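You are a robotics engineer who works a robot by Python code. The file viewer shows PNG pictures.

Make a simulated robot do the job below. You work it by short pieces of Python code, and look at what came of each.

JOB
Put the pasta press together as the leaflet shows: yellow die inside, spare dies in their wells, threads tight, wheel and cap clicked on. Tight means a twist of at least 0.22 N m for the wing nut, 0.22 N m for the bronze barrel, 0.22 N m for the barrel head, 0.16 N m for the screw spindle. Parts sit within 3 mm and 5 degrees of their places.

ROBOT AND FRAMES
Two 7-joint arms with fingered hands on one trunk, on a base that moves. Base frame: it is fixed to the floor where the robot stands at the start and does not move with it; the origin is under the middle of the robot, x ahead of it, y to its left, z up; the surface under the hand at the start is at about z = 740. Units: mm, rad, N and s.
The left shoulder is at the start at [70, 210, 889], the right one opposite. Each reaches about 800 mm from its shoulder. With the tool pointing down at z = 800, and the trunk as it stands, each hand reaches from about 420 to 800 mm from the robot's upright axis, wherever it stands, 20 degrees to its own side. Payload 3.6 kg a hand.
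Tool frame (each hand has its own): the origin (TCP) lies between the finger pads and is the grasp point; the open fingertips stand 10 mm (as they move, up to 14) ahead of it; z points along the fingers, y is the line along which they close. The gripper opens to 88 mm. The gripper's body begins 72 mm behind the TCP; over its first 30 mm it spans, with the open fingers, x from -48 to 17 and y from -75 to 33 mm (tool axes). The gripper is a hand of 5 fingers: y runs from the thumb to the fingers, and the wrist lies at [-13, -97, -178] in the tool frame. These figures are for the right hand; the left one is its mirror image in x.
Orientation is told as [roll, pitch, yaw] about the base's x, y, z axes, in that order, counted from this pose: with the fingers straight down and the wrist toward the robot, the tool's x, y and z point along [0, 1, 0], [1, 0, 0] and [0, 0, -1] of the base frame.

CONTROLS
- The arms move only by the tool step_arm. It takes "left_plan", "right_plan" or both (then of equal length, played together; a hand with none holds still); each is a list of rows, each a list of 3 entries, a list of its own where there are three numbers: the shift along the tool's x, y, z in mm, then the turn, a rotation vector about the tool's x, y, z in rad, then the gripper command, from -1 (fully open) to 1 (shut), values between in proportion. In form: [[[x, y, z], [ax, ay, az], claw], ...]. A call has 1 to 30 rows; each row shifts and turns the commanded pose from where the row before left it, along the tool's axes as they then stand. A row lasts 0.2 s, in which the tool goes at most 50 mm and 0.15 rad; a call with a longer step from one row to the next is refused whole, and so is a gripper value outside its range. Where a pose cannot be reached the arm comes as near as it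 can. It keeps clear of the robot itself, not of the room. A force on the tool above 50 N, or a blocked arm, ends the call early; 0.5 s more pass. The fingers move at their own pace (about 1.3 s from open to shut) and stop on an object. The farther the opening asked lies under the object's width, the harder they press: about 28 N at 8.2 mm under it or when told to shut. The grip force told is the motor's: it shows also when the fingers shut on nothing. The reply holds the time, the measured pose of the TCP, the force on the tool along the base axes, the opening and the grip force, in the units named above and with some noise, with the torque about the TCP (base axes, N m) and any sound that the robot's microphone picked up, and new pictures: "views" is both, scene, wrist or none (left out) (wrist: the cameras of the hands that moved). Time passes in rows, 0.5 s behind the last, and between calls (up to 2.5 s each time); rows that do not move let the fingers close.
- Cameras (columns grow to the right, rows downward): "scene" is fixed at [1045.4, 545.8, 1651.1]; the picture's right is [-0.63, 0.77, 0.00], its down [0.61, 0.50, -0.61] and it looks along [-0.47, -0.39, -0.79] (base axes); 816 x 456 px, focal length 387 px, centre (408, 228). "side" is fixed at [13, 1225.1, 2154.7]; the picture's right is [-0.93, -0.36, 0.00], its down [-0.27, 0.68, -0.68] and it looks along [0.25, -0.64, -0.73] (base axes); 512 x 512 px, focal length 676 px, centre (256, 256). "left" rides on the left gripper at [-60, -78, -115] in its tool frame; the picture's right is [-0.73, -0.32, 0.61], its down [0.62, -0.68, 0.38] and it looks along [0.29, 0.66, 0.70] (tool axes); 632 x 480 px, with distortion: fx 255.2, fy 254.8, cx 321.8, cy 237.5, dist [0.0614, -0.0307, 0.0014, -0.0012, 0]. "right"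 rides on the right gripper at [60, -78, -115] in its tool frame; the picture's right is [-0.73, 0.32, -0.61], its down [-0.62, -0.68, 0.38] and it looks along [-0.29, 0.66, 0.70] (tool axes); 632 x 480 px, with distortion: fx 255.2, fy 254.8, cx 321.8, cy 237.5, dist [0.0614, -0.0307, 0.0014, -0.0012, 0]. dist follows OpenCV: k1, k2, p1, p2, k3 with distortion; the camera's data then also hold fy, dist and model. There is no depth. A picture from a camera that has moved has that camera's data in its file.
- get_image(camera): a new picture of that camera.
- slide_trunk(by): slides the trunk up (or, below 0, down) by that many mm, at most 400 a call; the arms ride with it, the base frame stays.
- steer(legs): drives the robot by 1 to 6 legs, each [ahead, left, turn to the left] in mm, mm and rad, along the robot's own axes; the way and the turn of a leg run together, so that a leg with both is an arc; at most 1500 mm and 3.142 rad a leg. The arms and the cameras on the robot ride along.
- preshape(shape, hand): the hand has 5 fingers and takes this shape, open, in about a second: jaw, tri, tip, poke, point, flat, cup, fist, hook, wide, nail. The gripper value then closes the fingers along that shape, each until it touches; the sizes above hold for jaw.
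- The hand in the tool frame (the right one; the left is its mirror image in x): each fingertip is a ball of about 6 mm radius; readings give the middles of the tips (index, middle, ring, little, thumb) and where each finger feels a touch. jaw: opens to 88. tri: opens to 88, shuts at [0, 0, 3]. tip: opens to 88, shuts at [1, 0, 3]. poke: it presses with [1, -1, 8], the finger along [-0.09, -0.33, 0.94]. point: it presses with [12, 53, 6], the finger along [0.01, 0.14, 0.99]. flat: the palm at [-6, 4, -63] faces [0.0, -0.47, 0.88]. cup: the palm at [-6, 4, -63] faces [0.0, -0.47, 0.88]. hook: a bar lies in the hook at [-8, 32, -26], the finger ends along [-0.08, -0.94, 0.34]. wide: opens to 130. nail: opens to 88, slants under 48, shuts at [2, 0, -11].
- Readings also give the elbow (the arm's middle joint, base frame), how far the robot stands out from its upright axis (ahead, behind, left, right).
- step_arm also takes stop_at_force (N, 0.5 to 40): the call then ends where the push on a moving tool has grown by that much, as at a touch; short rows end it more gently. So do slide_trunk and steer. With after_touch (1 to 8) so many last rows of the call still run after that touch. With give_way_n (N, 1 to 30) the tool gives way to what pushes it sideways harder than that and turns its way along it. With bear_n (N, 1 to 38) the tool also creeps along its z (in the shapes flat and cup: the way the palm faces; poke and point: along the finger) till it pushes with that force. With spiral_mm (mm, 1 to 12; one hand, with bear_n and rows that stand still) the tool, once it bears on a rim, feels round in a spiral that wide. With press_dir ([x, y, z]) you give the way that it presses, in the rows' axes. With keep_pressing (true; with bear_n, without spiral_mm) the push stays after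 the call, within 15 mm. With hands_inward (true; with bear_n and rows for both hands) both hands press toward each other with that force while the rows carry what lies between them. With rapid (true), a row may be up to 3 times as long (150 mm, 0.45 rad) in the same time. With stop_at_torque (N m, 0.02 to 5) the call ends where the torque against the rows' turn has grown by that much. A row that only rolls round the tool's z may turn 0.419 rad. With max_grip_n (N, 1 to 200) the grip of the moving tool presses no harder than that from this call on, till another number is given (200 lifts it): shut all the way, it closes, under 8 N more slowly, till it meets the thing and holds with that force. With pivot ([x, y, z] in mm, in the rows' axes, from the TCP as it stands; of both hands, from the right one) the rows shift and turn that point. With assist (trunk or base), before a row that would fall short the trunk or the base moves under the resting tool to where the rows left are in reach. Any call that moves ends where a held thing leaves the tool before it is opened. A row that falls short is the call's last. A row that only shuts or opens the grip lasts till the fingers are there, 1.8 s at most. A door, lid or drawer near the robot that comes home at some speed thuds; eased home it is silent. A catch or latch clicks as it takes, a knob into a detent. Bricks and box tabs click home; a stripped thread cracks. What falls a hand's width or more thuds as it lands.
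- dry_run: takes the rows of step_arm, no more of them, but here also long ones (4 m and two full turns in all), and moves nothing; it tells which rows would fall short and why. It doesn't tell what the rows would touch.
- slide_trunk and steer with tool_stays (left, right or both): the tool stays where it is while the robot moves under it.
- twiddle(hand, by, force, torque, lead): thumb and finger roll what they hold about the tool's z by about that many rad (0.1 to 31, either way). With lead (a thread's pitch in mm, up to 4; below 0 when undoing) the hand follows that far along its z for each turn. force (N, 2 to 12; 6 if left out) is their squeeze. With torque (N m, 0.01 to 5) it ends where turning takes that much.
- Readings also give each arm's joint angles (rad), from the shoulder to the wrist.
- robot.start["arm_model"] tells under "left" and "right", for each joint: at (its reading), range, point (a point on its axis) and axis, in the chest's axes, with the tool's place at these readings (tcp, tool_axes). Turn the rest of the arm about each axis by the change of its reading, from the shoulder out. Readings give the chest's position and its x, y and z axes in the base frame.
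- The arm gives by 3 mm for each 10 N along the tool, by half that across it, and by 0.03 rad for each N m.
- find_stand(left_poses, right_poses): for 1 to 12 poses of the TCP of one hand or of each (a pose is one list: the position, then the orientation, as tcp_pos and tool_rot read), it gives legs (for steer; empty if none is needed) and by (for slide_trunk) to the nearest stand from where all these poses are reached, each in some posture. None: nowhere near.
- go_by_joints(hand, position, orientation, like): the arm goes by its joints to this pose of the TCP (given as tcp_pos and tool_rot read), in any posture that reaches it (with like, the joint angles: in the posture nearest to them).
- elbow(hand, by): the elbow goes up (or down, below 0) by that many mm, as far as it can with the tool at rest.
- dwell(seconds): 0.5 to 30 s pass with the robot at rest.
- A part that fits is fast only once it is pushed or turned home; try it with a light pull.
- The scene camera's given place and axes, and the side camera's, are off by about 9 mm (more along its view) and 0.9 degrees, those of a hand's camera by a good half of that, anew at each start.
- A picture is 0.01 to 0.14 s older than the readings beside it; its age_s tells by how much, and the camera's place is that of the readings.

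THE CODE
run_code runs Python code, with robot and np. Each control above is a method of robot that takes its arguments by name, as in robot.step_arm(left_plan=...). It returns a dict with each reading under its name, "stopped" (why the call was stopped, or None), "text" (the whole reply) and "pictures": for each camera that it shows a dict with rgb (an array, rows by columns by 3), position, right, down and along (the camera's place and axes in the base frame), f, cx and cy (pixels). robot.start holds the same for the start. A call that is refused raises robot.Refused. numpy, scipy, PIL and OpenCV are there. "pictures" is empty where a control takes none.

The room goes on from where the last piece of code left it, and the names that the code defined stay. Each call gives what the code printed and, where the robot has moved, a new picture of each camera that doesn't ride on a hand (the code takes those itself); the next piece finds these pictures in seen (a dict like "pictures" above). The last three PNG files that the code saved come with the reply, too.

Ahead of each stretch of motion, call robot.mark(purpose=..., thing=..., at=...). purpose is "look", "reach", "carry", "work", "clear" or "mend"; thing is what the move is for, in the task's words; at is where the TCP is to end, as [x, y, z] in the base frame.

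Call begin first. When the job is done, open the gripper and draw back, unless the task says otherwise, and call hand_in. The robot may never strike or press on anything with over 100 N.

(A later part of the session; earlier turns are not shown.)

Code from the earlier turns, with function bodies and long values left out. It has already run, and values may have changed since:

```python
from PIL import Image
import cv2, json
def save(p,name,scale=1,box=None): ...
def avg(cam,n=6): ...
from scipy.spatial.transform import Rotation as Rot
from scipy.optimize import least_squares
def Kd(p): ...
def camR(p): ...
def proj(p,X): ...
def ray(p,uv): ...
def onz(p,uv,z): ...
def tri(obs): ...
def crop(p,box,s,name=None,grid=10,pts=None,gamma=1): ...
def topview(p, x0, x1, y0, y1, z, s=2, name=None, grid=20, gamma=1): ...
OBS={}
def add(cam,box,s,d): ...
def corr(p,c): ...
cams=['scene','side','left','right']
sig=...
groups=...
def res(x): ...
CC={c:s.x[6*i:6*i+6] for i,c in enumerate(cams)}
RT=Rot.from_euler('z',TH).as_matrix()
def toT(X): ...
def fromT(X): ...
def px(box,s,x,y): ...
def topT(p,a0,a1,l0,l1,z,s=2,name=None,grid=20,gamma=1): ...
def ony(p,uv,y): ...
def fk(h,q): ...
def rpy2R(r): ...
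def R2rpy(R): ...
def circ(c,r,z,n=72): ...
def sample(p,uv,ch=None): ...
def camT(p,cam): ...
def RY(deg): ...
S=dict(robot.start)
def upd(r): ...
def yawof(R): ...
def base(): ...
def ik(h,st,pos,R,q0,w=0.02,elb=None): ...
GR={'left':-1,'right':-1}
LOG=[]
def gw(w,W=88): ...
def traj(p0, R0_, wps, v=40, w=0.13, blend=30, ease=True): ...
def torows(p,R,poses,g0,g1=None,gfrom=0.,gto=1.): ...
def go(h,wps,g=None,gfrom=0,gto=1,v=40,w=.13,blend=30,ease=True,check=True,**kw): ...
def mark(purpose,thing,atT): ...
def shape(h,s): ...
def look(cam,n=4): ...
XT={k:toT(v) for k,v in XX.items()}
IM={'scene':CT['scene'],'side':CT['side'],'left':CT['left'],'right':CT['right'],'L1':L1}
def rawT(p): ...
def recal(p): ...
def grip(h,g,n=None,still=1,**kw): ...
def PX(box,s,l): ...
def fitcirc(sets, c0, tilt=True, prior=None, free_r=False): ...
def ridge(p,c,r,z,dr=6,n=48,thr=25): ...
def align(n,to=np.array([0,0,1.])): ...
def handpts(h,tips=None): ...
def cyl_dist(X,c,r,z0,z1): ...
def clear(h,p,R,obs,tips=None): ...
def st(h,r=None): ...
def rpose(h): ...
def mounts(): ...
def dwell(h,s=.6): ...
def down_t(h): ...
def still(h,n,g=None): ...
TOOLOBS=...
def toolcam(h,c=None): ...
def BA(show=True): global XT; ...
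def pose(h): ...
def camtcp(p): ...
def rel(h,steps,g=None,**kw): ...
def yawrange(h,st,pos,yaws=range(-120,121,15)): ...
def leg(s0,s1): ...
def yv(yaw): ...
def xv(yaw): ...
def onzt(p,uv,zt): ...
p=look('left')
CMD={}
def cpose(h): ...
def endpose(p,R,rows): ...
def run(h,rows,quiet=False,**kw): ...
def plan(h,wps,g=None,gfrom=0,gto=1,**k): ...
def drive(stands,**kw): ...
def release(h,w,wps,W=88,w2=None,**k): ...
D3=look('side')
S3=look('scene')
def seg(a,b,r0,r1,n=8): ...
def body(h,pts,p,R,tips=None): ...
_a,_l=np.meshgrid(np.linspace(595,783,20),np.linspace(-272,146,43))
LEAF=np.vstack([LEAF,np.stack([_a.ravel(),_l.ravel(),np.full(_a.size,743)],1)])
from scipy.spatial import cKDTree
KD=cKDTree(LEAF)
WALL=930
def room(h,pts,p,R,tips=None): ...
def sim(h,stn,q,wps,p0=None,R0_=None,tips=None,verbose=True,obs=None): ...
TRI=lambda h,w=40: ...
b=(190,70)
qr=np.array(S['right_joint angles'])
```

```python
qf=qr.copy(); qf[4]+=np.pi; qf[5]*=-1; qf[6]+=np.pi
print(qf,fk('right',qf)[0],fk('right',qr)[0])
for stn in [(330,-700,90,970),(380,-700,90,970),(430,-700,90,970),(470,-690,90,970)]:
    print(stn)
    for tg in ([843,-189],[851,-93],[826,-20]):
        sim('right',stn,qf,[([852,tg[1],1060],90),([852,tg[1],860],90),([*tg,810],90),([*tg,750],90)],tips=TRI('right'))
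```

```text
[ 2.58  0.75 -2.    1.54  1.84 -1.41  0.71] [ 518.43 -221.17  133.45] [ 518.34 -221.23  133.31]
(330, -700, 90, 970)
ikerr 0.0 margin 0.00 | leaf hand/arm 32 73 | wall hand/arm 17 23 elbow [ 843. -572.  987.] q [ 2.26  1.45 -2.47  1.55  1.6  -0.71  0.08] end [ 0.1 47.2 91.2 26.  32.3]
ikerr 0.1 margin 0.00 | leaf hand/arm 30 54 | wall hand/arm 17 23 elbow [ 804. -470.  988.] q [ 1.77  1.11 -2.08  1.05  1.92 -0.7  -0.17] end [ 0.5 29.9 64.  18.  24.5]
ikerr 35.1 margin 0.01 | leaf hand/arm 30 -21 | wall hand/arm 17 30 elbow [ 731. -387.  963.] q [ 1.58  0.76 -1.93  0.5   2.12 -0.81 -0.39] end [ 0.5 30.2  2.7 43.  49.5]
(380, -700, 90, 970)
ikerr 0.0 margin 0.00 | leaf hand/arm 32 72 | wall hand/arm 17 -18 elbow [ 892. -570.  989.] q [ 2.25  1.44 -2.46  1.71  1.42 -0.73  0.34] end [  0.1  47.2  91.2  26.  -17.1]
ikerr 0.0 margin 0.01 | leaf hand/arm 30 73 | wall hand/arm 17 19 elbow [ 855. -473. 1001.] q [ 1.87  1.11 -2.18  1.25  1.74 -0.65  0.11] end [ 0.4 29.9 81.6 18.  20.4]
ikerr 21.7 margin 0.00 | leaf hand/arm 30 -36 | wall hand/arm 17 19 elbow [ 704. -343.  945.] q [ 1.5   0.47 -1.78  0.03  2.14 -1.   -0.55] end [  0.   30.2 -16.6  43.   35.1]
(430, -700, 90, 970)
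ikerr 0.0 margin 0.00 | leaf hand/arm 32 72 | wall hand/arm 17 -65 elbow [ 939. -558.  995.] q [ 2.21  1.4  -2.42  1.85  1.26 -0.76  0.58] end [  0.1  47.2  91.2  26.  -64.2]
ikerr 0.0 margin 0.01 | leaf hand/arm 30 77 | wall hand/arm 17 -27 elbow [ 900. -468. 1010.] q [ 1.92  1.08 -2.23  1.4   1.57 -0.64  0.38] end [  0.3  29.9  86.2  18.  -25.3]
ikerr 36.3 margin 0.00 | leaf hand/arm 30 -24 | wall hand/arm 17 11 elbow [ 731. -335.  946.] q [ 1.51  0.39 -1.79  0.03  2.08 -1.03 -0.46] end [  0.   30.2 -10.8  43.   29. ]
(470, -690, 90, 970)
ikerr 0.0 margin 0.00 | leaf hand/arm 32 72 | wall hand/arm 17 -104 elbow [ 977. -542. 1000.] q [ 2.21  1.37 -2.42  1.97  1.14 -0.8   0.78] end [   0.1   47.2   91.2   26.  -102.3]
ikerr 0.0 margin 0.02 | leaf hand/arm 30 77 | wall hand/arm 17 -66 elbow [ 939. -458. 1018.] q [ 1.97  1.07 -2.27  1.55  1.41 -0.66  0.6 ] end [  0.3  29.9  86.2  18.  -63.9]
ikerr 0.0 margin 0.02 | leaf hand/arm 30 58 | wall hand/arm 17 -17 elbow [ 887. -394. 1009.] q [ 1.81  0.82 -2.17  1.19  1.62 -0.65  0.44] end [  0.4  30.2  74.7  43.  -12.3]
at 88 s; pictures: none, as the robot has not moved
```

```python
QD=np.array([[2.534,0.656,-1.962,1.464,1.843,-1.412,0.738],[2.548,1.14,-2.278,2.154,1.412,-1.237,1.122],[2.314,1.332,-2.225,2.152,1.204,-1.166,1.031],[2.461,0.386,-2.098,1.972,1.623,-1.182,1.635],[2.346,0.503,-2.199,2.255,1.051,-1.025,2.19],[2.545,0.463,-2.07,1.929,1.726,-1.234,1.484],[2.318,1.295,-2.21,1.548,1.368,-1.138,0.675],[2.115,1.349,-2.094,1.592,1.276,-1.065,0.726],[2.436,0.817,-2.023,2.138,1.566,-1.18,1.196],[2.457,0.833,-1.955,1.908,1.731,-1.23,0.846],[1.927,0.916,-1.906,1.129,2.021,-1.009,-0.408],[2.323,0.136,-1.885,1.717,1.719,-0.955,1.094],[2.608,0.588,-1.939,1.766,1.923,-1.285,0.929]])
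z0=(0,0,0,0)
for i in range(len(QD)-1):
    p0_,Ra,_=fk('left',QD[i]); p1_,Rb,pt=fk('left',QD[i+1]); q=QD[i]
    for p_,R_ in traj(p0_+[3.5,0,0],Ra,[(p1_+[3.5,0,0],Rb)]): q,e,pts,m=ik('left',z0,p_,R_,q,w=.05)
    print(i,(pts[3]-[3.5,0,0]-pt[3]).round(0),end='; ')
print()
for stn,tg in [((290,-690,90,970),[843,-189]),((310,-690,90,970),[843,-189])]:
    sim('right',stn,qf,[([852,tg[1],1050],90),([852,tg[1],860],90),([*tg,810],90),([*tg,750],90)],tips=TRI('right'))
```

```text
0 [ 3.  2. -8.]; 1 [-1. -2. 14.]; 2 [ 25.  18. -34.]; 3 [ 3.  4. -6.]; 4 [ 4.  3. -5.]; 5 [-2. -4. 21.]; 6 [-0. -1. 10.]; 7 [ 15.   7. -26.]; 8 [ 0.  0. -0.]; 9 [ 0.  0. -0.]; 10 [ 7.  3. -9.]; 11 [ 5.  2. -5.]; 
ikerr 0.0 margin 0.00 | leaf hand/arm 32 73 | wall hand/arm 17 23 elbow [ 804. -569.  983.] q [ 2.29  1.48 -2.5   1.44  1.73 -0.73 -0.12] end [ 0.1 47.2 88.7 26.  32.5]
ikerr 0.0 margin 0.00 | leaf hand/arm 31 72 | wall hand/arm 17 23 elbow [ 825. -572.  981.] q [ 2.31  1.49 -2.5   1.52  1.64 -0.73 -0.01] end [ 0.1 47.2 91.2 26.  32.4]
at 88 s; pictures: none, as the robot has not moved
```

```python
def trunk(by,**kw):
    CMD.clear(); r=upd(robot.slide_trunk(by=by,**kw)); print('base',base().round(1),r['stopped']); return r
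mark('reach','rubber spacer',[845,-188,750])
trunk(80)
E3=(295,-715,90)
r=drive([(-45,-380,40),(70,-770,80),E3]); st('right'); st('left')
q0=np.array(S['right_joint angles']); q1,e,pts,m=ik('right',base(),[740,-200,1070],RY(90),qf); print(q1,e,m.min(),pts[3])
def simj(h,stn,q0,q1):
    Rc=Rot.from_euler('z',stn[2],degrees=True).as_matrix(); o=np.array([stn[0],stn[1],stn[3]])+Rc@[3.5,0,0]
    for s in np.linspace(0,1,9):
        p,R,pts=fk(h,q0+(q1-q0)*s); print((Rc@p+o).round(0),room(h,pts@Rc.T+o,Rc@p+o,Rc@R).round(0))
simj('right',base(),q0,q1)
```

```text
base [ 37.4 253.1  10.3 971.6] None
base [ 297.1 -715.4   89.5  972.2] None []
right: p=[ 522.7 -192.1 1104.4] yaw=89.7 tilt=[0.1 0. ] w=87.7 gf=0.1 F=[ 0.  -0.1  0.4] T=[0.015, 0.017, 0.0] elb=[ 703. -506. 1172.] q=[2.578, 0.749, -2.0, 1.538, -1.3, 1.407, -2.433]
left: p=[ 215.7 -246.9 1078.2] yaw=79.2 tilt=[0. 0.] w=57.8 gf=0.1 F=[-0.6 -0.1 -0.1] T=[0.006, 0.013, 0.01] elb=[ -56. -494. 1201.] q=[2.611, 0.588, -1.939, 1.77, 1.925, -1.283, 0.93]
[ 2.6   1.09 -2.13  1.33  1.8  -1.41  0.16] 0.0018103454654614258 6.6773253593055415e-12 [ 769.92 -551.74 1104.66]
[ 521. -196. 1106.] [217. 231. 348. 177.]
[ 442. -192. 1152.] [276. 225. 321. 166.]
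[ 417. -184. 1249.] [273. 219. 294. 156.]
[ 471. -160. 1345.] [259. 211. 267. 147.]
[ 582. -127. 1386.] [245. 204. 225. 137.]
[ 699. -102. 1347.] [226. 198. 187. 129.]
[ 773. -102. 1249.] [172. 190. 120. 120.]
[ 781. -136. 1141.] [128. 184. 129. 112.]
[ 740. -200. 1070.] [ 59. 180. 129. 105.]
at 97 s; pictures: scene, side
```

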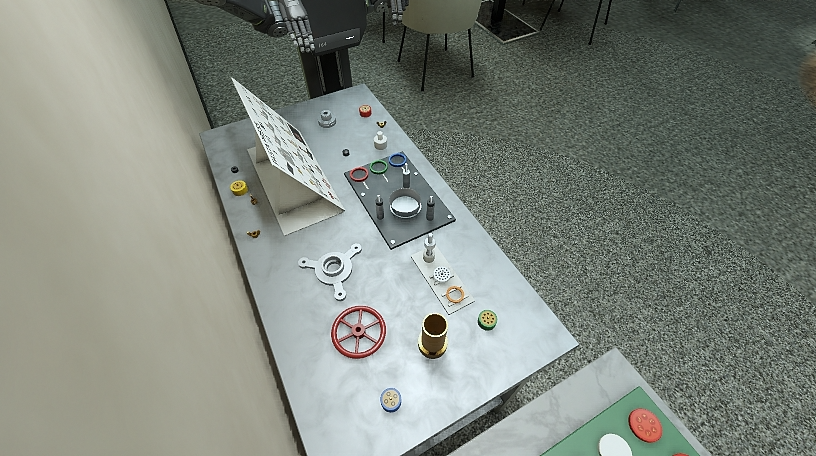

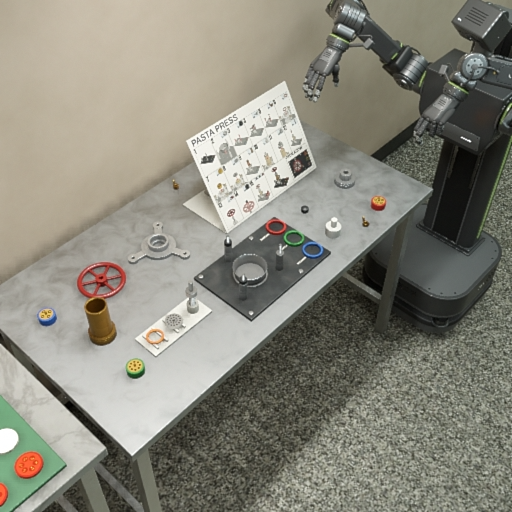

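```python
R1=look('right'); L13=look('left'); D4=look('side',8); S4=look('scene',8)
save(R1,'a.png',2); save(L13,'b.png',2)
# leaflet, squared up
def leafview(p,s=3):
    UL,UR,LL_=XT['UL'],XT['UR'],XT['LL']; u,v=np.meshgrid(np.linspace(0,1,420*s),np.linspace(0,1,300*s))
    X=UL+u[...,None]*(UR-UL)+v[...,None]*(LL_-UL); uv=proj(p,X.reshape(-1,3)).astype(np.float32).reshape(u.shape+(2,))
    return Image.fromarray(cv2.remap(p['rgb'],uv[...,0],uv[...,1],cv2.INTER_CUBIC))
leafview(D4).save('c.png')
```

```text
at 97 s; pictures: a.png, b.png, c.png
```

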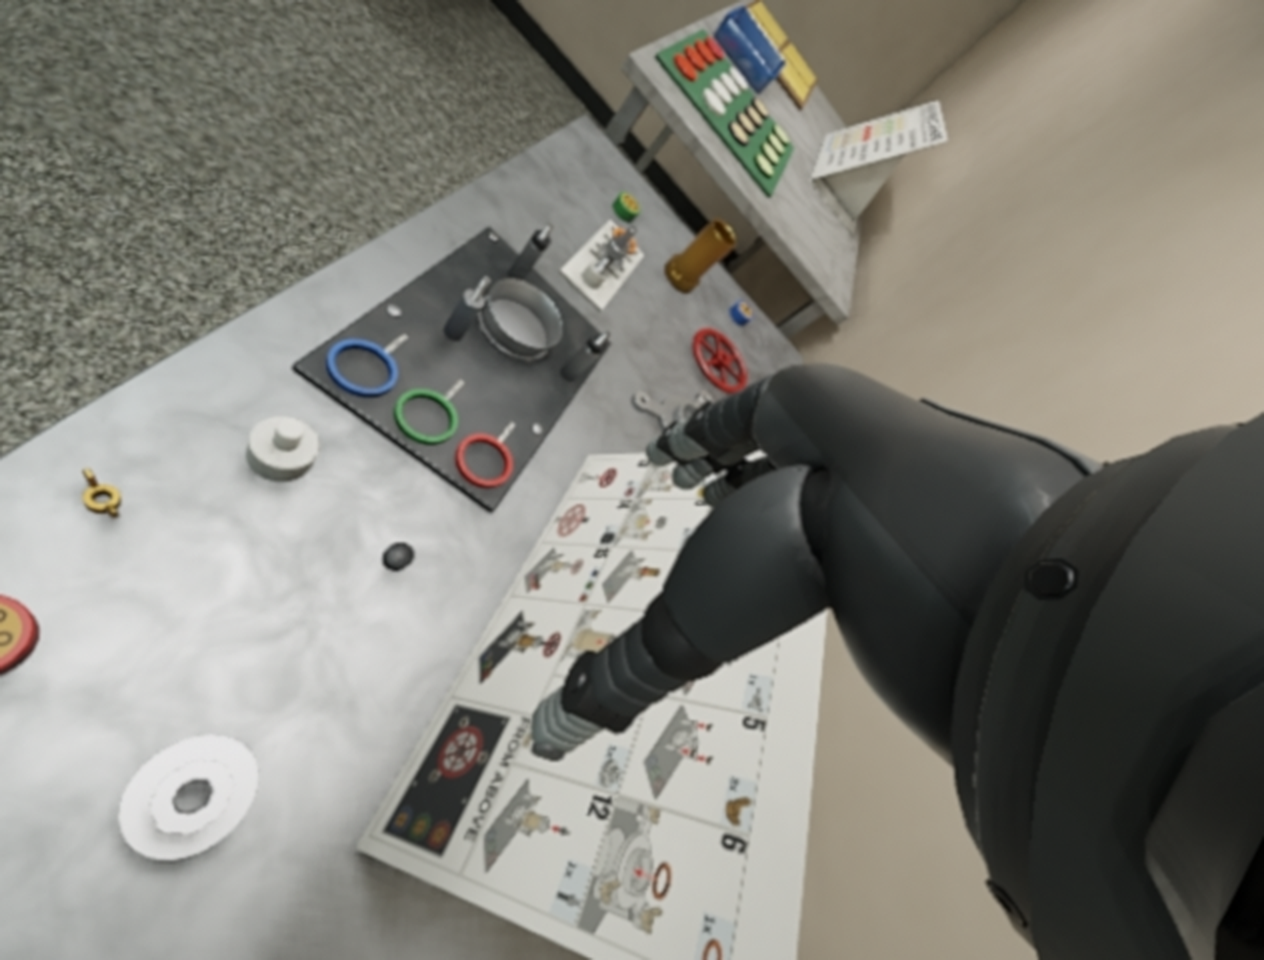

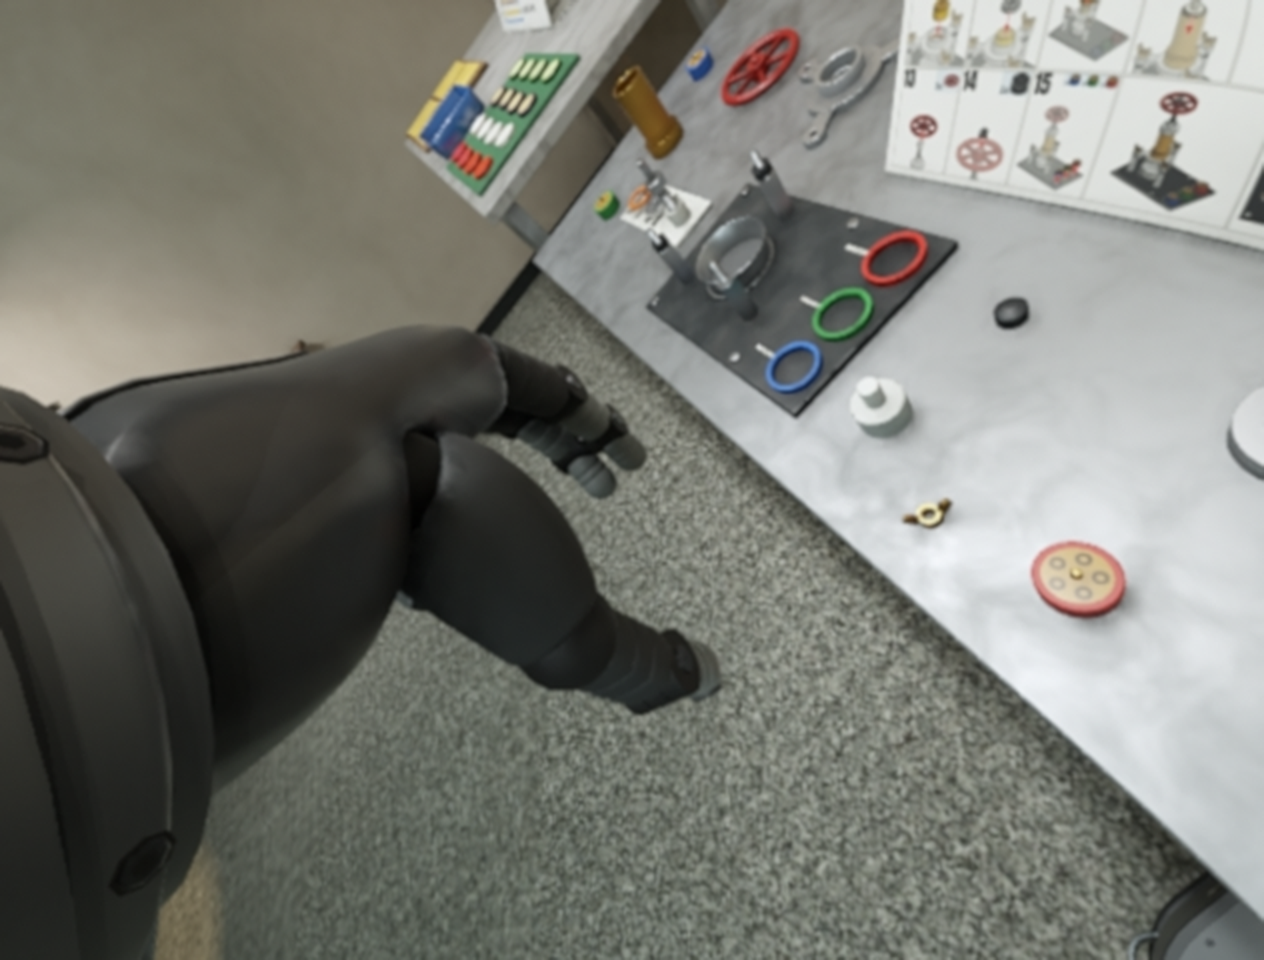

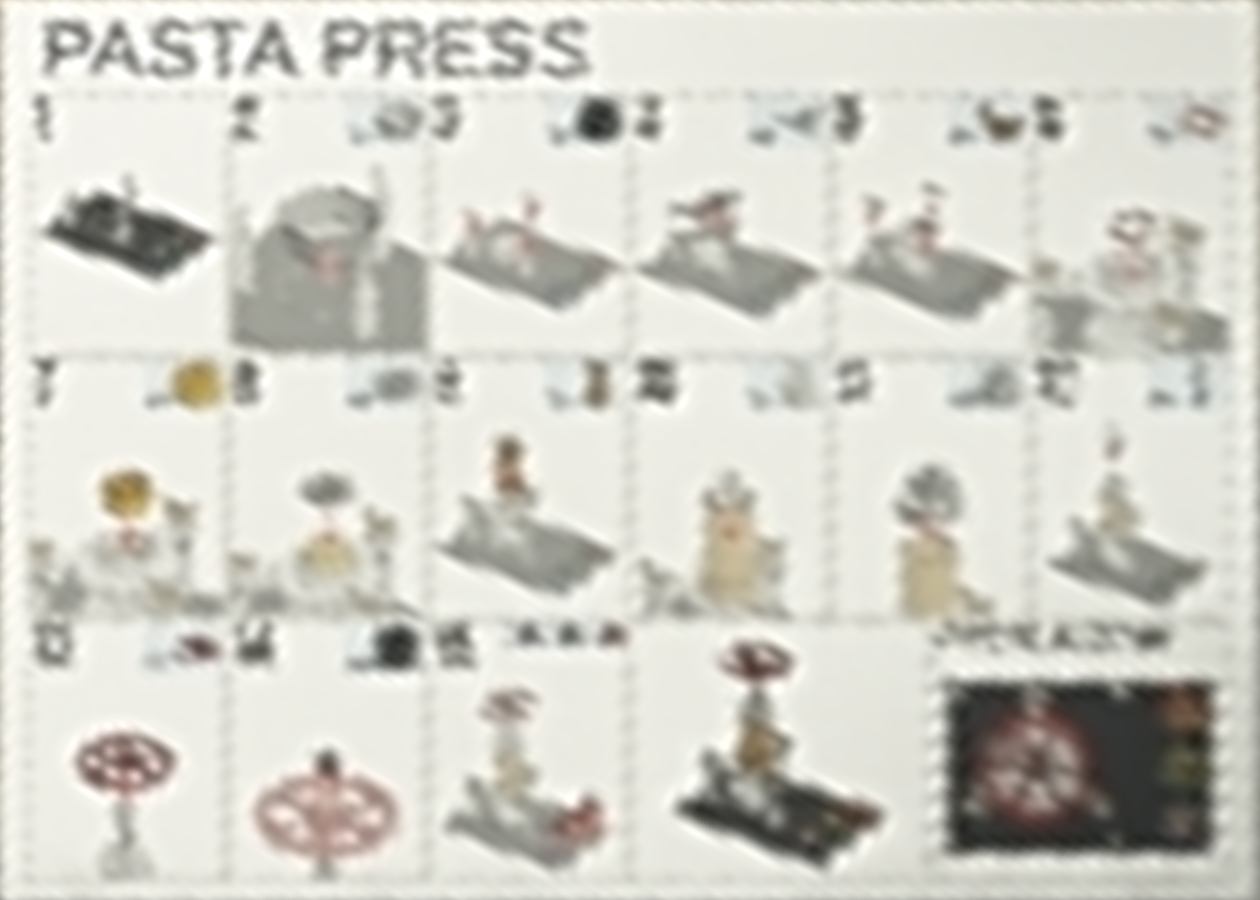

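```python
ks=[k for k in XT if not k.startswith('_')]
crop(R1,(130,90,390,300),5,'a.png',10,proj(R1,np.array([XT[k] for k in ks])))
crop(R1,(0,200,260,480),4,'b.png',10,proj(R1,np.array([XT[k] for k in ks])))
crop(L13,(290,20,580,320),4,'c.png',10,proj(L13,np.array([XT[k] for k in ks])))
```

```text
at 97 s; pictures: a.png, b.png, c.png
```

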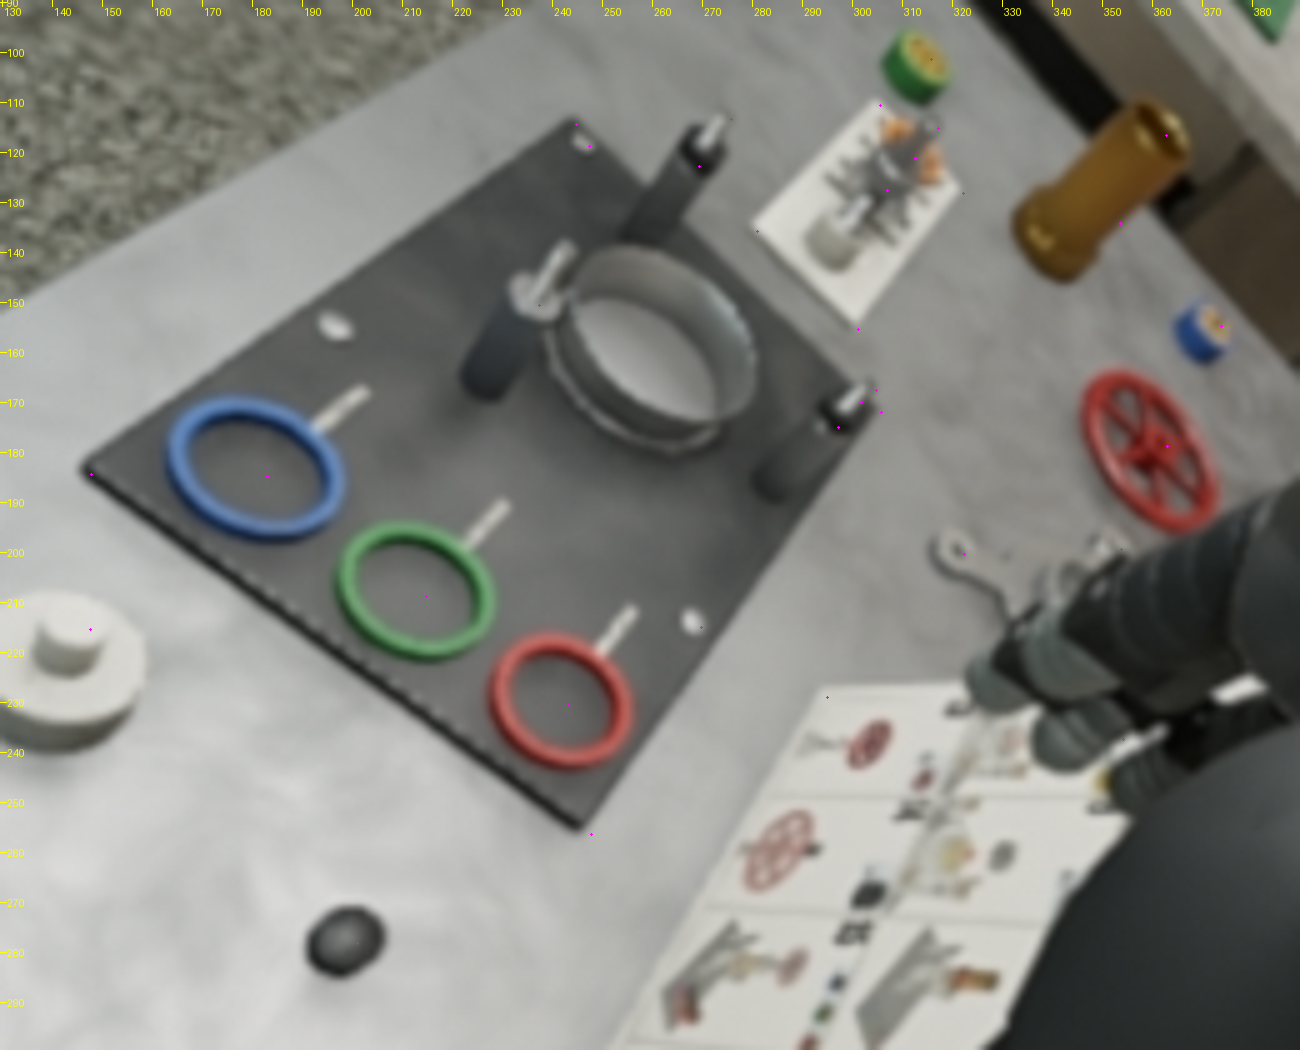

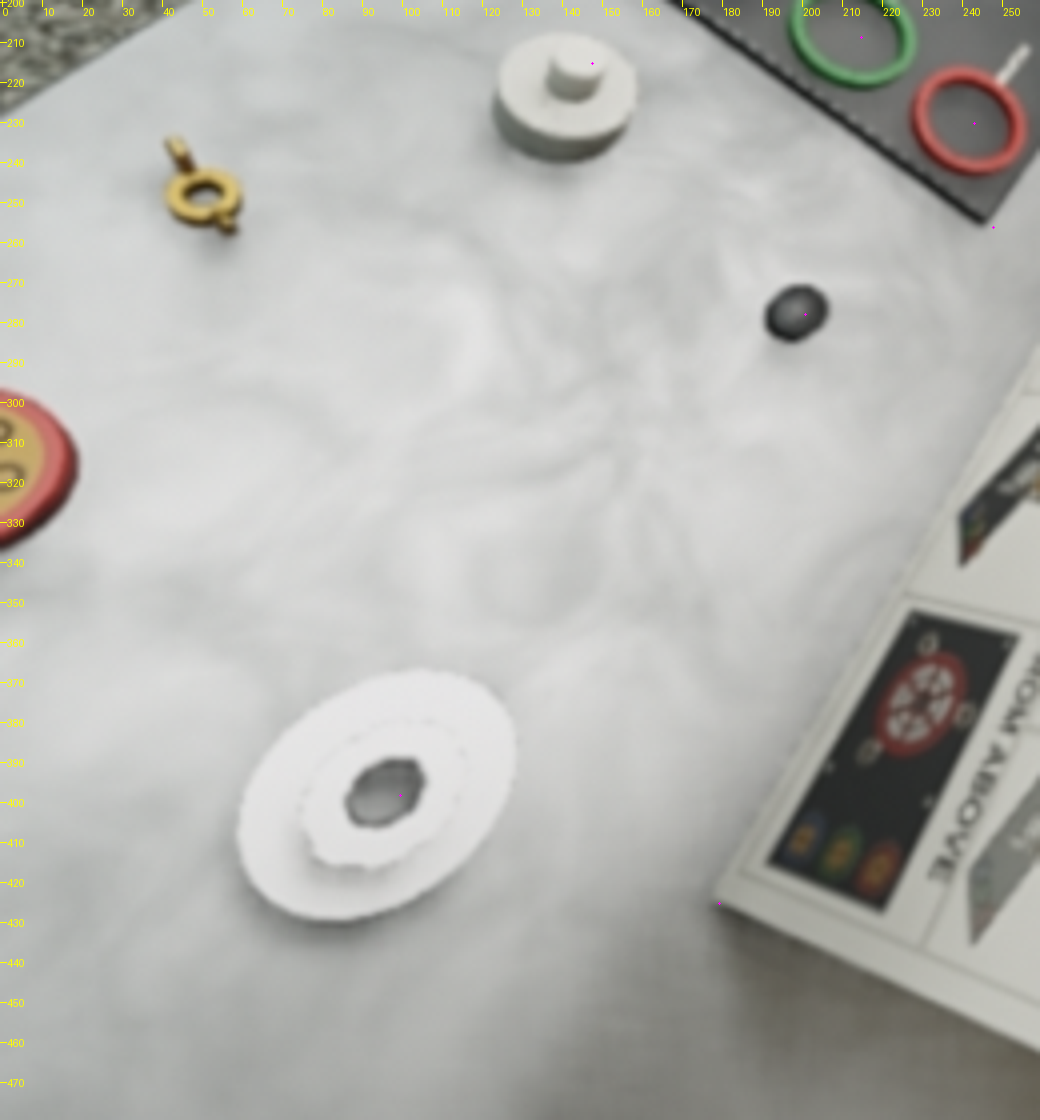

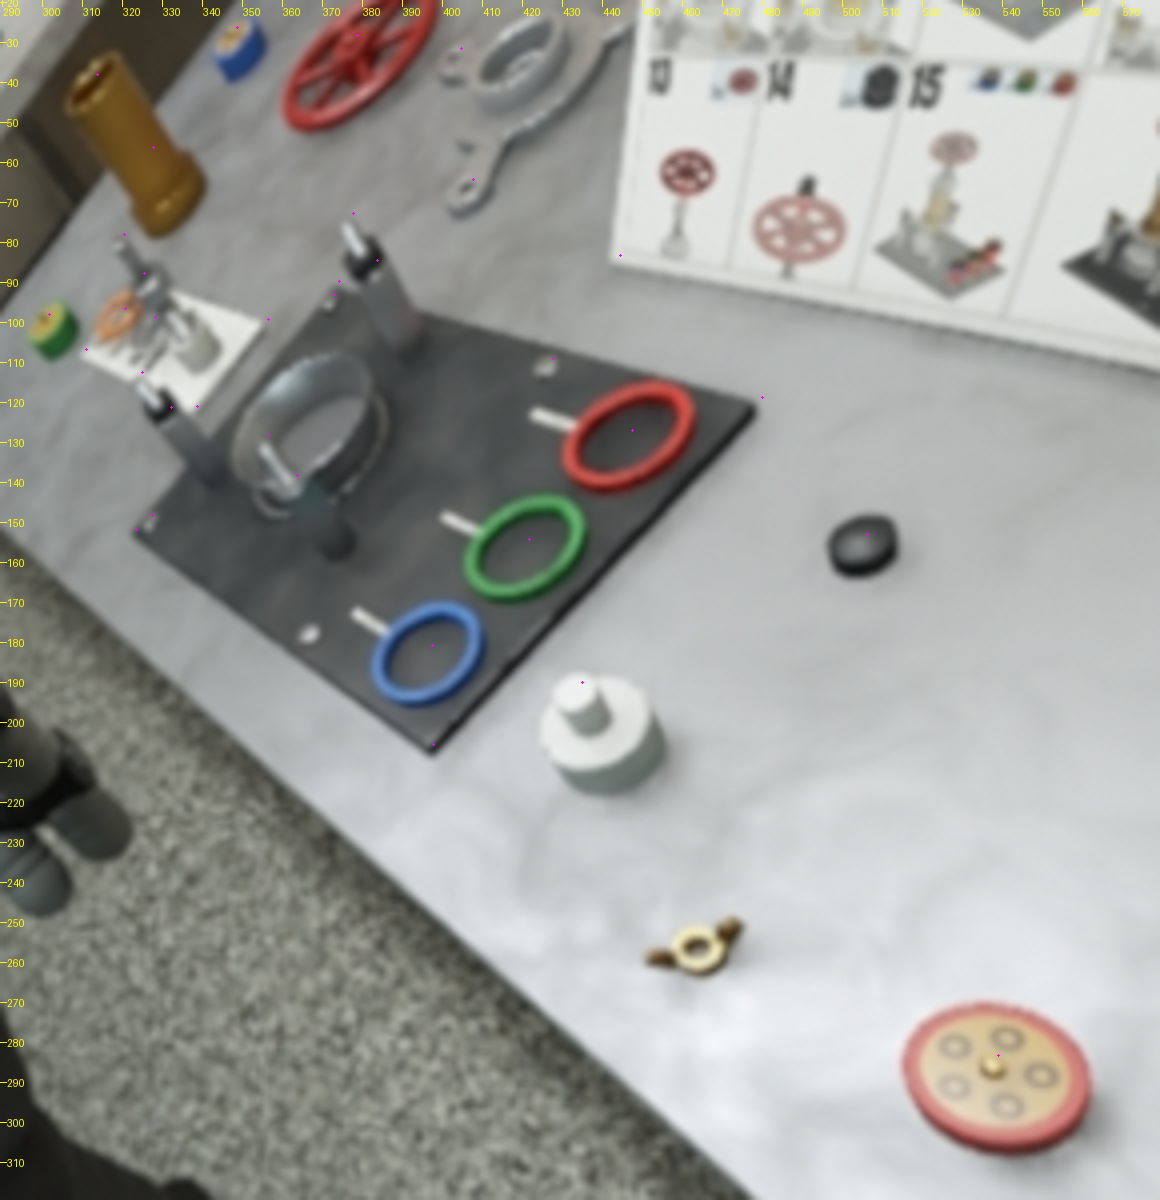

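```python
IM['R1']=R1; IM['L13']=L13; R1['stand']=L13['stand']=(2,base()[:2])
add('R1',(130,90),5,dict(cNL=(571,119),bNL=(583,143),bNR=(335,325),cNR=(83,465),cFR=(582,824),bFR=(692,622),rB=(256,466),rG=(416,590),rR=(562,700),fR=(535,297),tR=(567,246),tL=(720,119),kNR=(752,225),kFR=(856,323),kNL=(876,101),sN=(955,549),LL=(819,686),cap=(346,940),barrel=(1160,131)))
add('R1',(0,200),4,dict(pist=(577,64),head=(385,792),LR=(716,903),wn1=(204,195)))
add('L13',(290,20),4,dict(cNL=(133,533),bNL=(150,522),bFL=(329,301),bFR=(545,367),bNR=(309,634),cNR=(431,750),cFR=(755,404),rR=(629,435),rG=(525,546),rB=(427,652),pist=(576,691),cap=(863,543),dR=(992,1068),wn1=(699,947),LL=(611,262),sN=(467,190),barrel=(93,82),tF=(348,226),tR=(266,450),kFR=(264,325),dG=(47,320)))
add('scene',(190,70),6,dict(wn1=(1150,323)))
EXTRA=[('TNL',2,738.3,.5)]
SE={}
def standcorr(q,o,e):
    Rz=Rot.from_euler('z',e[2]).as_matrix(); o=np.r_[o,0]; q=dict(q)
    q['position']=Rz@(q['position']-o)+o+[e[0],e[1],0]
    for k in('right','down','along'): q[k]=Rz@q[k]
    return q
def BA(show=True):
    global XT
    names=[k for k in OBS if len(OBS[k])>1]; ims=[k for k in IM if IM[k]['cam'] in('left','right')]
    sts=sorted({IM[k]['stand'][0] for k in ims if 'stand' in IM[k]})
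    X0=np.array([XT[k] if k in XT else tri([(IM[c],uv) for c,uv in OBS[k].items()])[0] for k in names])
    RAW={k:rawT(IM[k]) for k in IM}; n1=24+6*len(ims); n0=n1+3*len(sts)
    per={k:[n for n in names if k in OBS[n]] for k in IM}; idx={n:i for i,n in enumerate(names)}
    UV={k:np.array([OBS[n][k] for n in per[k]]) for k in IM}
    def camof(k,x):
        ci=cams.index(IM[k]['cam']); c=x[6*ci:6*ci+6]
        if k in ims: j=ims.index(k); c=c+x[24+6*j:30+6*j]
        q=corr(RAW[k],c)
        if 'stand' in IM[k]: j=sts.index(IM[k]['stand'][0]); q=standcorr(q,IM[k]['stand'][1],x[n1+3*j:n1+3*j+3])
        return q
    def res(x):
        X=x[n0:].reshape(-1,3); r=[]
        for k in IM:
            if not per[k]: continue
            sg=.4 if k in cams else .6
            r.append(((proj(camof(k,x),X[[idx[n] for n in per[k]]])-UV[k])/sg).ravel())
        for i,c in enumerate(cams): r.append(x[6*i:6*i+6]/sig[c])
        r.append((x[24:n1].reshape(-1,6)/[.6,.6,.6,.0015,.0015,.0015]).ravel())
        r.append((x[n1:n0].reshape(-1,3)/[4,4,.007]).ravel())
        for g in groups:
            z=np.array([X[idx[k]][2] for k in g if k in idx]); r.append((z-z.mean())/.4)
        for k,ax,val,sg in EXTRA: r.append([(X[idx[k]][ax]-val)/sg])
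        for h,uv,Xt,sg in TOOLOBS:
            ci=cams.index(h); r.append((proj(toolcam(h,x[6*ci:6*ci+6]),Xt)[0]-uv)/sg)
        return np.concatenate(r)
    x0=np.r_[np.concatenate([CC[c] for c in cams]),np.concatenate([IM[k].get('own',np.zeros(6)) for k in ims]),np.concatenate([SE.get(s_,np.zeros(3)) for s_ in sts]),X0.ravel()]
    s=least_squares(res,x0,loss='soft_l1',f_scale=1.5,x_scale=np.r_[np.tile([1,1,1,.002,.002,.002],4+len(ims)),np.tile([1,1,.002],len(sts)),np.ones(X0.size)],max_nfev=25)
    for i,c in enumerate(cams): CC[c]=s.x[6*i:6*i+6]; print(c,CC[c][:3],np.degrees(CC[c][3:]))
    for j,k in enumerate(ims): IM[k]['own']=s.x[24+6*j:30+6*j]
    for j,k in enumerate(sts): SE[k]=s.x[n1+3*j:n1+3*j+3]; print('stand',k,SE[k][:2],np.degrees(SE[k][2]).round(2))
    print('own',{k:IM[k]['own'][:3].round(1).tolist() for k in ims})
    print('tool',[(proj(toolcam(h),Xt)[0]-uv).round(1).tolist() for h,uv,Xt,sg in TOOLOBS])
    for p in list(IM.values())+LOG: recal(p)
    XT.update(dict(zip(names,s.x[n0:].reshape(-1,3))))
    if show:
        for k in (names if show is True else show):
            e=max(np.abs(proj(camof(c,s.x),XT[k])[0]-uv).max() for c,uv in OBS[k].items()); print(k,XT[k].round(1),round(e,1),end=' | ')
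        print()
BA()
```

```text
scene [-3.27  4.85 -6.35] [-0.86 -0.55 -0.83]
side [-1.96 -2.44  5.31] [ 0.42  0.43 -0.17]
left [1.24 5.36 1.79] [-0.62  0.03 -0.58]
right [ 3.44  0.39 -8.56] [-0.1   0.23 -0.51]
stand 2 [ 1.68 -0.42] -0.15
own {'left': [0.3, 0.0, -0.6], 'right': [0.2, -0.0, -0.2], 'L1': [-0.5, -0.8, 0.0], 'L2': [0.1, 0.7, 0.8], 'L8': [0.0, 0.1, -0.0], 'L9': [0.2, 0.0, 0.1], 'R1': [-0.1, 0.0, 0.1], 'L13': [-0.1, -0.1, -0.1]}
tool [[0.3, 0.1], [-0.4, 0.1]]
bFL [520.1 321.5 754.1] 0.3 | bNL [330.5 320.8 754.1] 0.5 | bFR [521.  116.2 754.2] 0.6 | bNR [331.4 116.1 754.5] 0.3 | cFL [533.4 335.6 748.5] 0.3 | cNL [316.7 334.1 748.5] 0.5 | cFR [535.2  -1.7 748.5] 0.7 | cNR [318.5  -3.  748.5] 0.5 | tF [511.1 221.6 844.7] 1.3 | tL [383.1 294.8 844.4] 1.1 | tR [383.7 147.3 844.5] 1.7 | fF [510.8 221.2 812.8] 0.5 | fL [383.1 294.7 813.1] 0.3 | fR [383.2 146.7 813.1] 0.7 | sN [619.2 289.2 750.4] 0.8 | sR [764.5 263.3 750.3] 0.8 | sL [713.7 402.3 750.3] 0.5 | sieve [455.1 481.4 764.6] 0.5 | spin [455.6 413.2 855.5] 0.9 | kFR [494.5 381.9 745.6] 1.3 | kFL [494.4 581.4 745.6] 0.1 | kNL [415.7 580.9 745.6] 0.5 | rR [495.4  33.7 759.8] 0.6 | rG [426.4  33.6 759.8] 0.3 | rB [356.4  33.6 759.9] 0.3 | LL [593.4 143.1 743.5] 1.0 | gask [455.  546.  757.1] 0.3 | kNR [415.8 381.2 745.6] 0.5 | hub [711.7 515.9 761. ] 0.3 | UL [ 743.9  144.2 1002.9] 0.4 | LR [ 595.9 -277.7  743.4] 0.9 | cap [490.3 -92.9 749.3] 0.2 | UR [ 745.1 -277.9 1002.9] 0.0 | head [ 484.4 -285.4  780.3] 0.1 | pist [367.6 -75.5 795.6] 1.0 | dR [ 339.4 -263.6  764.3] 0.3 | dG [420.6 641.4 764.2] 0.3 | sp1 [322.3 663.4 750.3] 0.3 | sp2 [603.3 715.1 750.3] 0.1 | dB [714.2 694.3 764.3] 0.2 | barrel [568.6 626.8 858.6] 0.2 | TNL [256.1 794.2 738.3] 0.5 | wn1 [ 317.7 -168.8  751. ] 0.2 |
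at 97 s; pictures: none, as the robot has not moved
```

```python
shape('right','tri')
tgt=np.array([670,-200,1065.])
q1,e,pts,m=ik('right',base(),tgt,RY(90),qf); print(q1,e,m.min(),pts[3]); simj('right',base(),np.array(S['right_joint angles']),q1)
def byjoints(h,p,R,like):
    CMD.pop(h,None)
    r=upd(robot.go_by_joints(hand=h,position=[float(x) for x in fromT(p)],orientation=[float(x) for x in R2rpy(RT@R)],like=[float(x) for x in like])); st(h,r); return r
try: r=byjoints('right',tgt,RY(90),q1)
except robot.Refused as ex: print('refused',ex)
```

```text
right: p=[ 525.5 -191.3 1102.7] yaw=89.7 tilt=[-0.  -0.1] w=86.4 gf=0.1 F=[-0.4 -0.1 -0.6] T=[-0.004, 0.009, -0.01] elb=[ 703. -506. 1172.] q=[2.576, 0.75, -2.0, 1.538, -1.3, 1.407, -2.433]
[[6.4, 48.9, 1.6], [-7.0, 50.3, 3.5], [-20.9, -5.8, -41.9], [-30.8, -7.1, -46.0], [0.1, -50.0, 1.6]]
[ 2.57  1.06 -2.06  1.51  1.76 -1.41  0.38] 0.0008491379192647039 0.007461388302246519 [ 764.21 -544.37 1109.29]
[ 522. -196. 1104.] [230. 230. 348. 176.]
[ 434. -196. 1146.] [279. 224. 329. 167.]
[ 398. -194. 1236.] [276. 218. 310. 158.]
[ 436. -172. 1328.] [263. 212. 291. 149.]
[ 528. -135. 1368.] [251. 205. 269. 141.]
[ 628. -102. 1334.] [225. 199. 245. 133.]
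[ 692.  -96. 1242.] [185. 192. 196. 125.]
[ 701. -130. 1138.] [115. 185. 206. 118.]
[ 670. -200. 1065.] [ 84. 178. 199. 111.]
right: p=[ 670.1 -200.2 1064.4] yaw=90.3 tilt=[0.1 0. ] w=86.4 gf=0.1 F=[ 0.6  0.4 -0.3] T=[-0.015, -0.017, -0.03] elb=[ 768. -546. 1109.] q=[2.576, 1.07, -2.047, 1.532, 1.752, -1.417, 0.396]
at 102 s; pictures: scene, side
```

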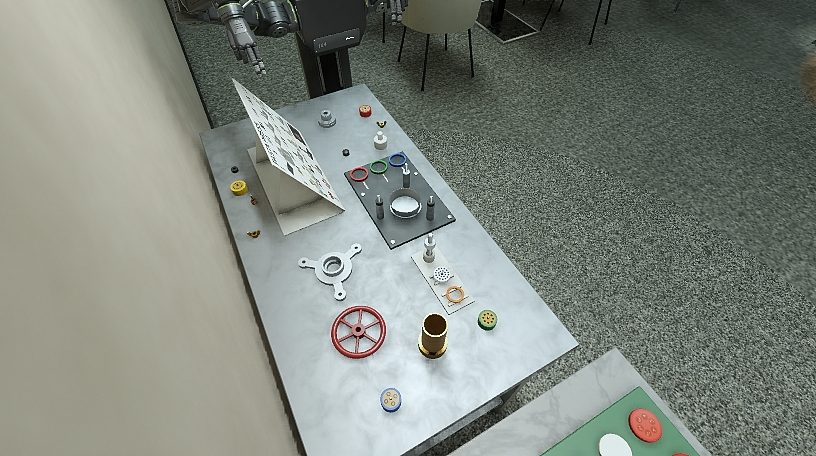

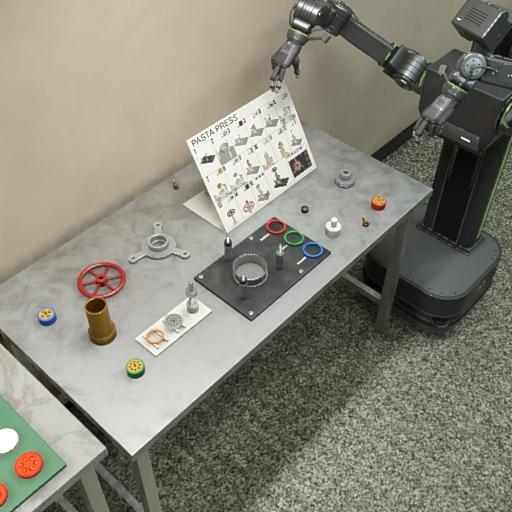

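```python
b=(190,70)
for k,(x,y,z) in dict(sp3=(268,592,750),dY=(287,693,764),wn3=(384,790,748),wn2=(387,981,750)).items():
    XT['_'+k]=onz(IM['scene'],px(b,6,x,y),z); print(k,XT['_'+k].round(1))
W=[([790,-195,1052],90),([848,-190,1030],90),([848,-190,930],90)]
sim('right',base(),np.array(S['right_joint angles']),W+[([845,-190,750],90)])
r=go('right',W,g=gw(44),v=35,stop_at_force=None) if False else go('right',W,g=gw(44),v=35)
R2=look('right'); save(R2,'a.png',2)
```

```text
sp3 [ 845.6 -189.8  750. ]
dY [853.4 -93.1 764. ]
wn3 [827.2 -19.  748. ]
wn2 [857.7 104.3 750. ]
ikerr 0.0 margin 0.00 | leaf hand/arm 27 72 | wall hand/arm 21 27 elbow [ 805. -568.  990.] q [ 2.04  1.38 -2.29  1.35  1.79 -0.7  -0.13] end [ 0.3 49.9 90.  24.  30.5]
right: p=[ 846.2 -191.2  930.1] yaw=89.8 tilt=[0.1 0.1] w=39.2 gf=0.1 F=[-0.2 -0.3  0.7] T=[-0.024, -0.02, -0.01] elb=[ 807. -566. 1032.] q=[2.365, 1.33, -2.126, 1.286, 1.728, -1.187, -0.089]
   >> None ['right zturn: [1.047, -0.698]']
at 105 s; pictures: scene, side, a.png
```

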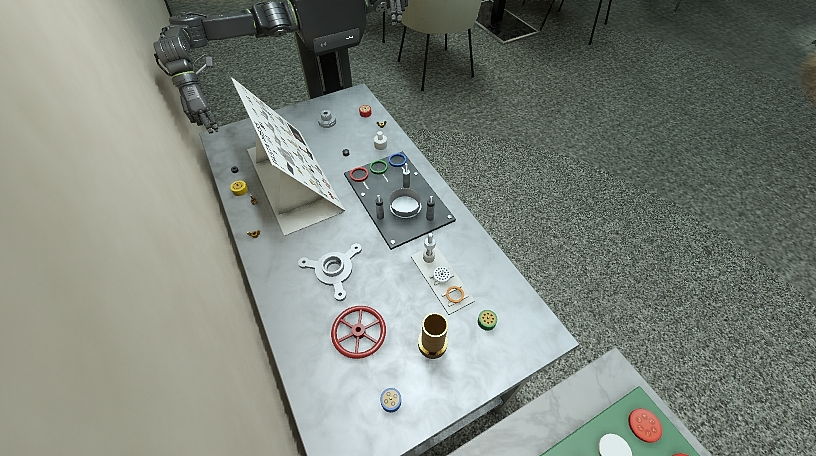

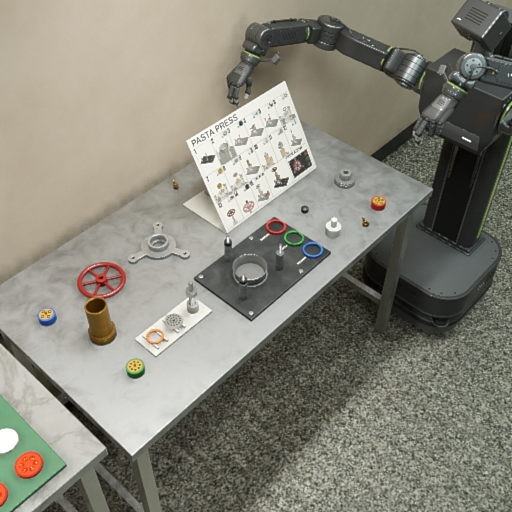

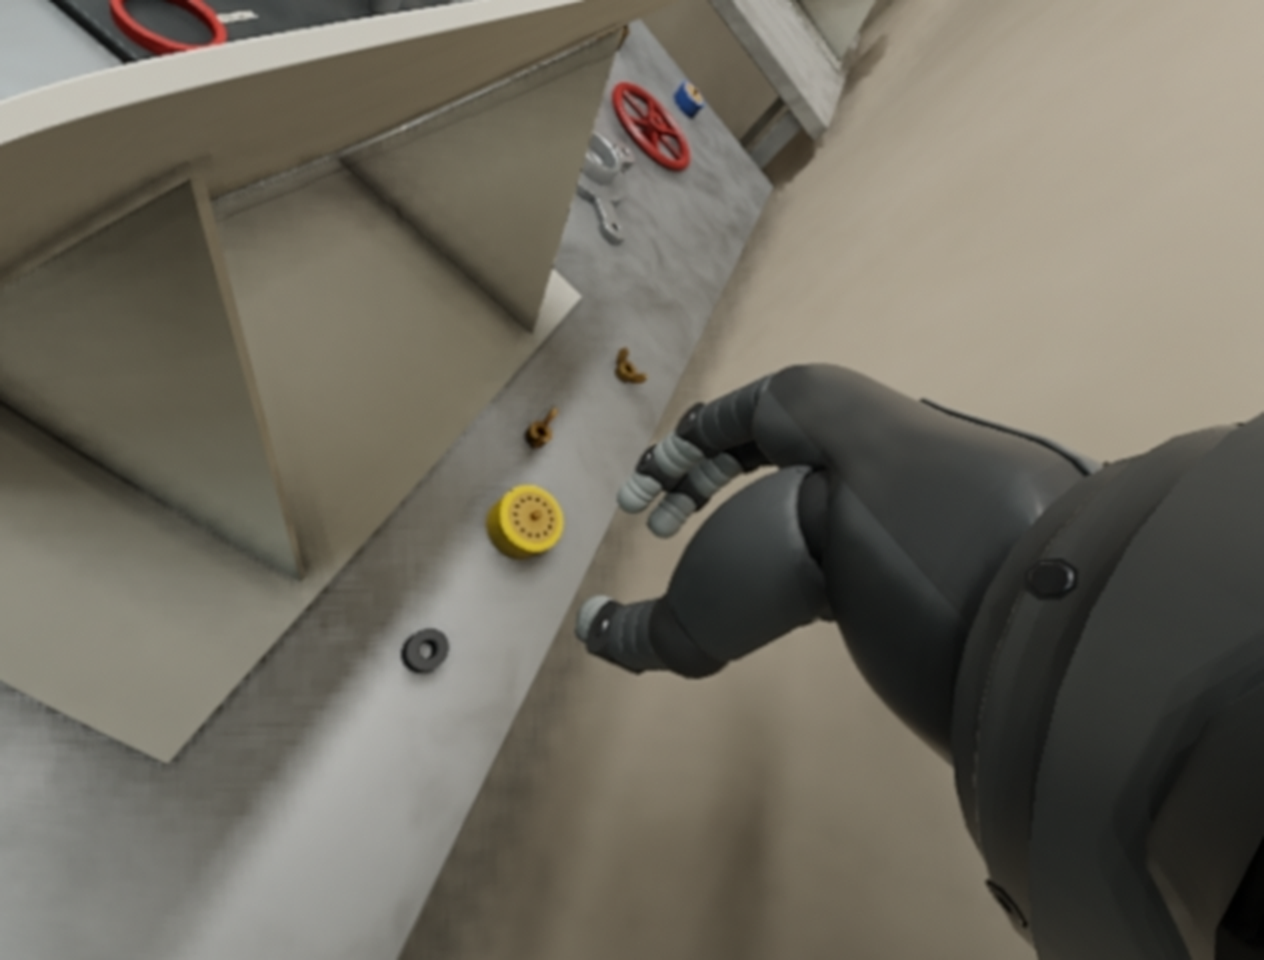

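```python
R2['stand']=R1['stand']
p,R=camtcp(R2); tips=TRI('right',39.2); print(S['right_fingertips'])
crop(R2,(190,160,360,350),6,'a.png',10,np.vstack([proj(R2,np.array([XT['_'+k] for k in('sp3','dY','wn3','wn2')])),proj(R2,tips@R.T+p)]),gamma=.7)
crop(R2,(240,0,400,170),6,'b.png',10,proj(R2,np.array([XT[k] for k in('hub','sR','sL','dB')])),gamma=.7)
```

```text
[[7.4, 26.2, 3.1], [-8.2, 25.6, 2.4], [-20.9, -6.2, -47.7], [-29.9, -6.3, -52.7], [0.1, -24.9, 3.2]]
at 105 s; pictures: a.png, b.png
```

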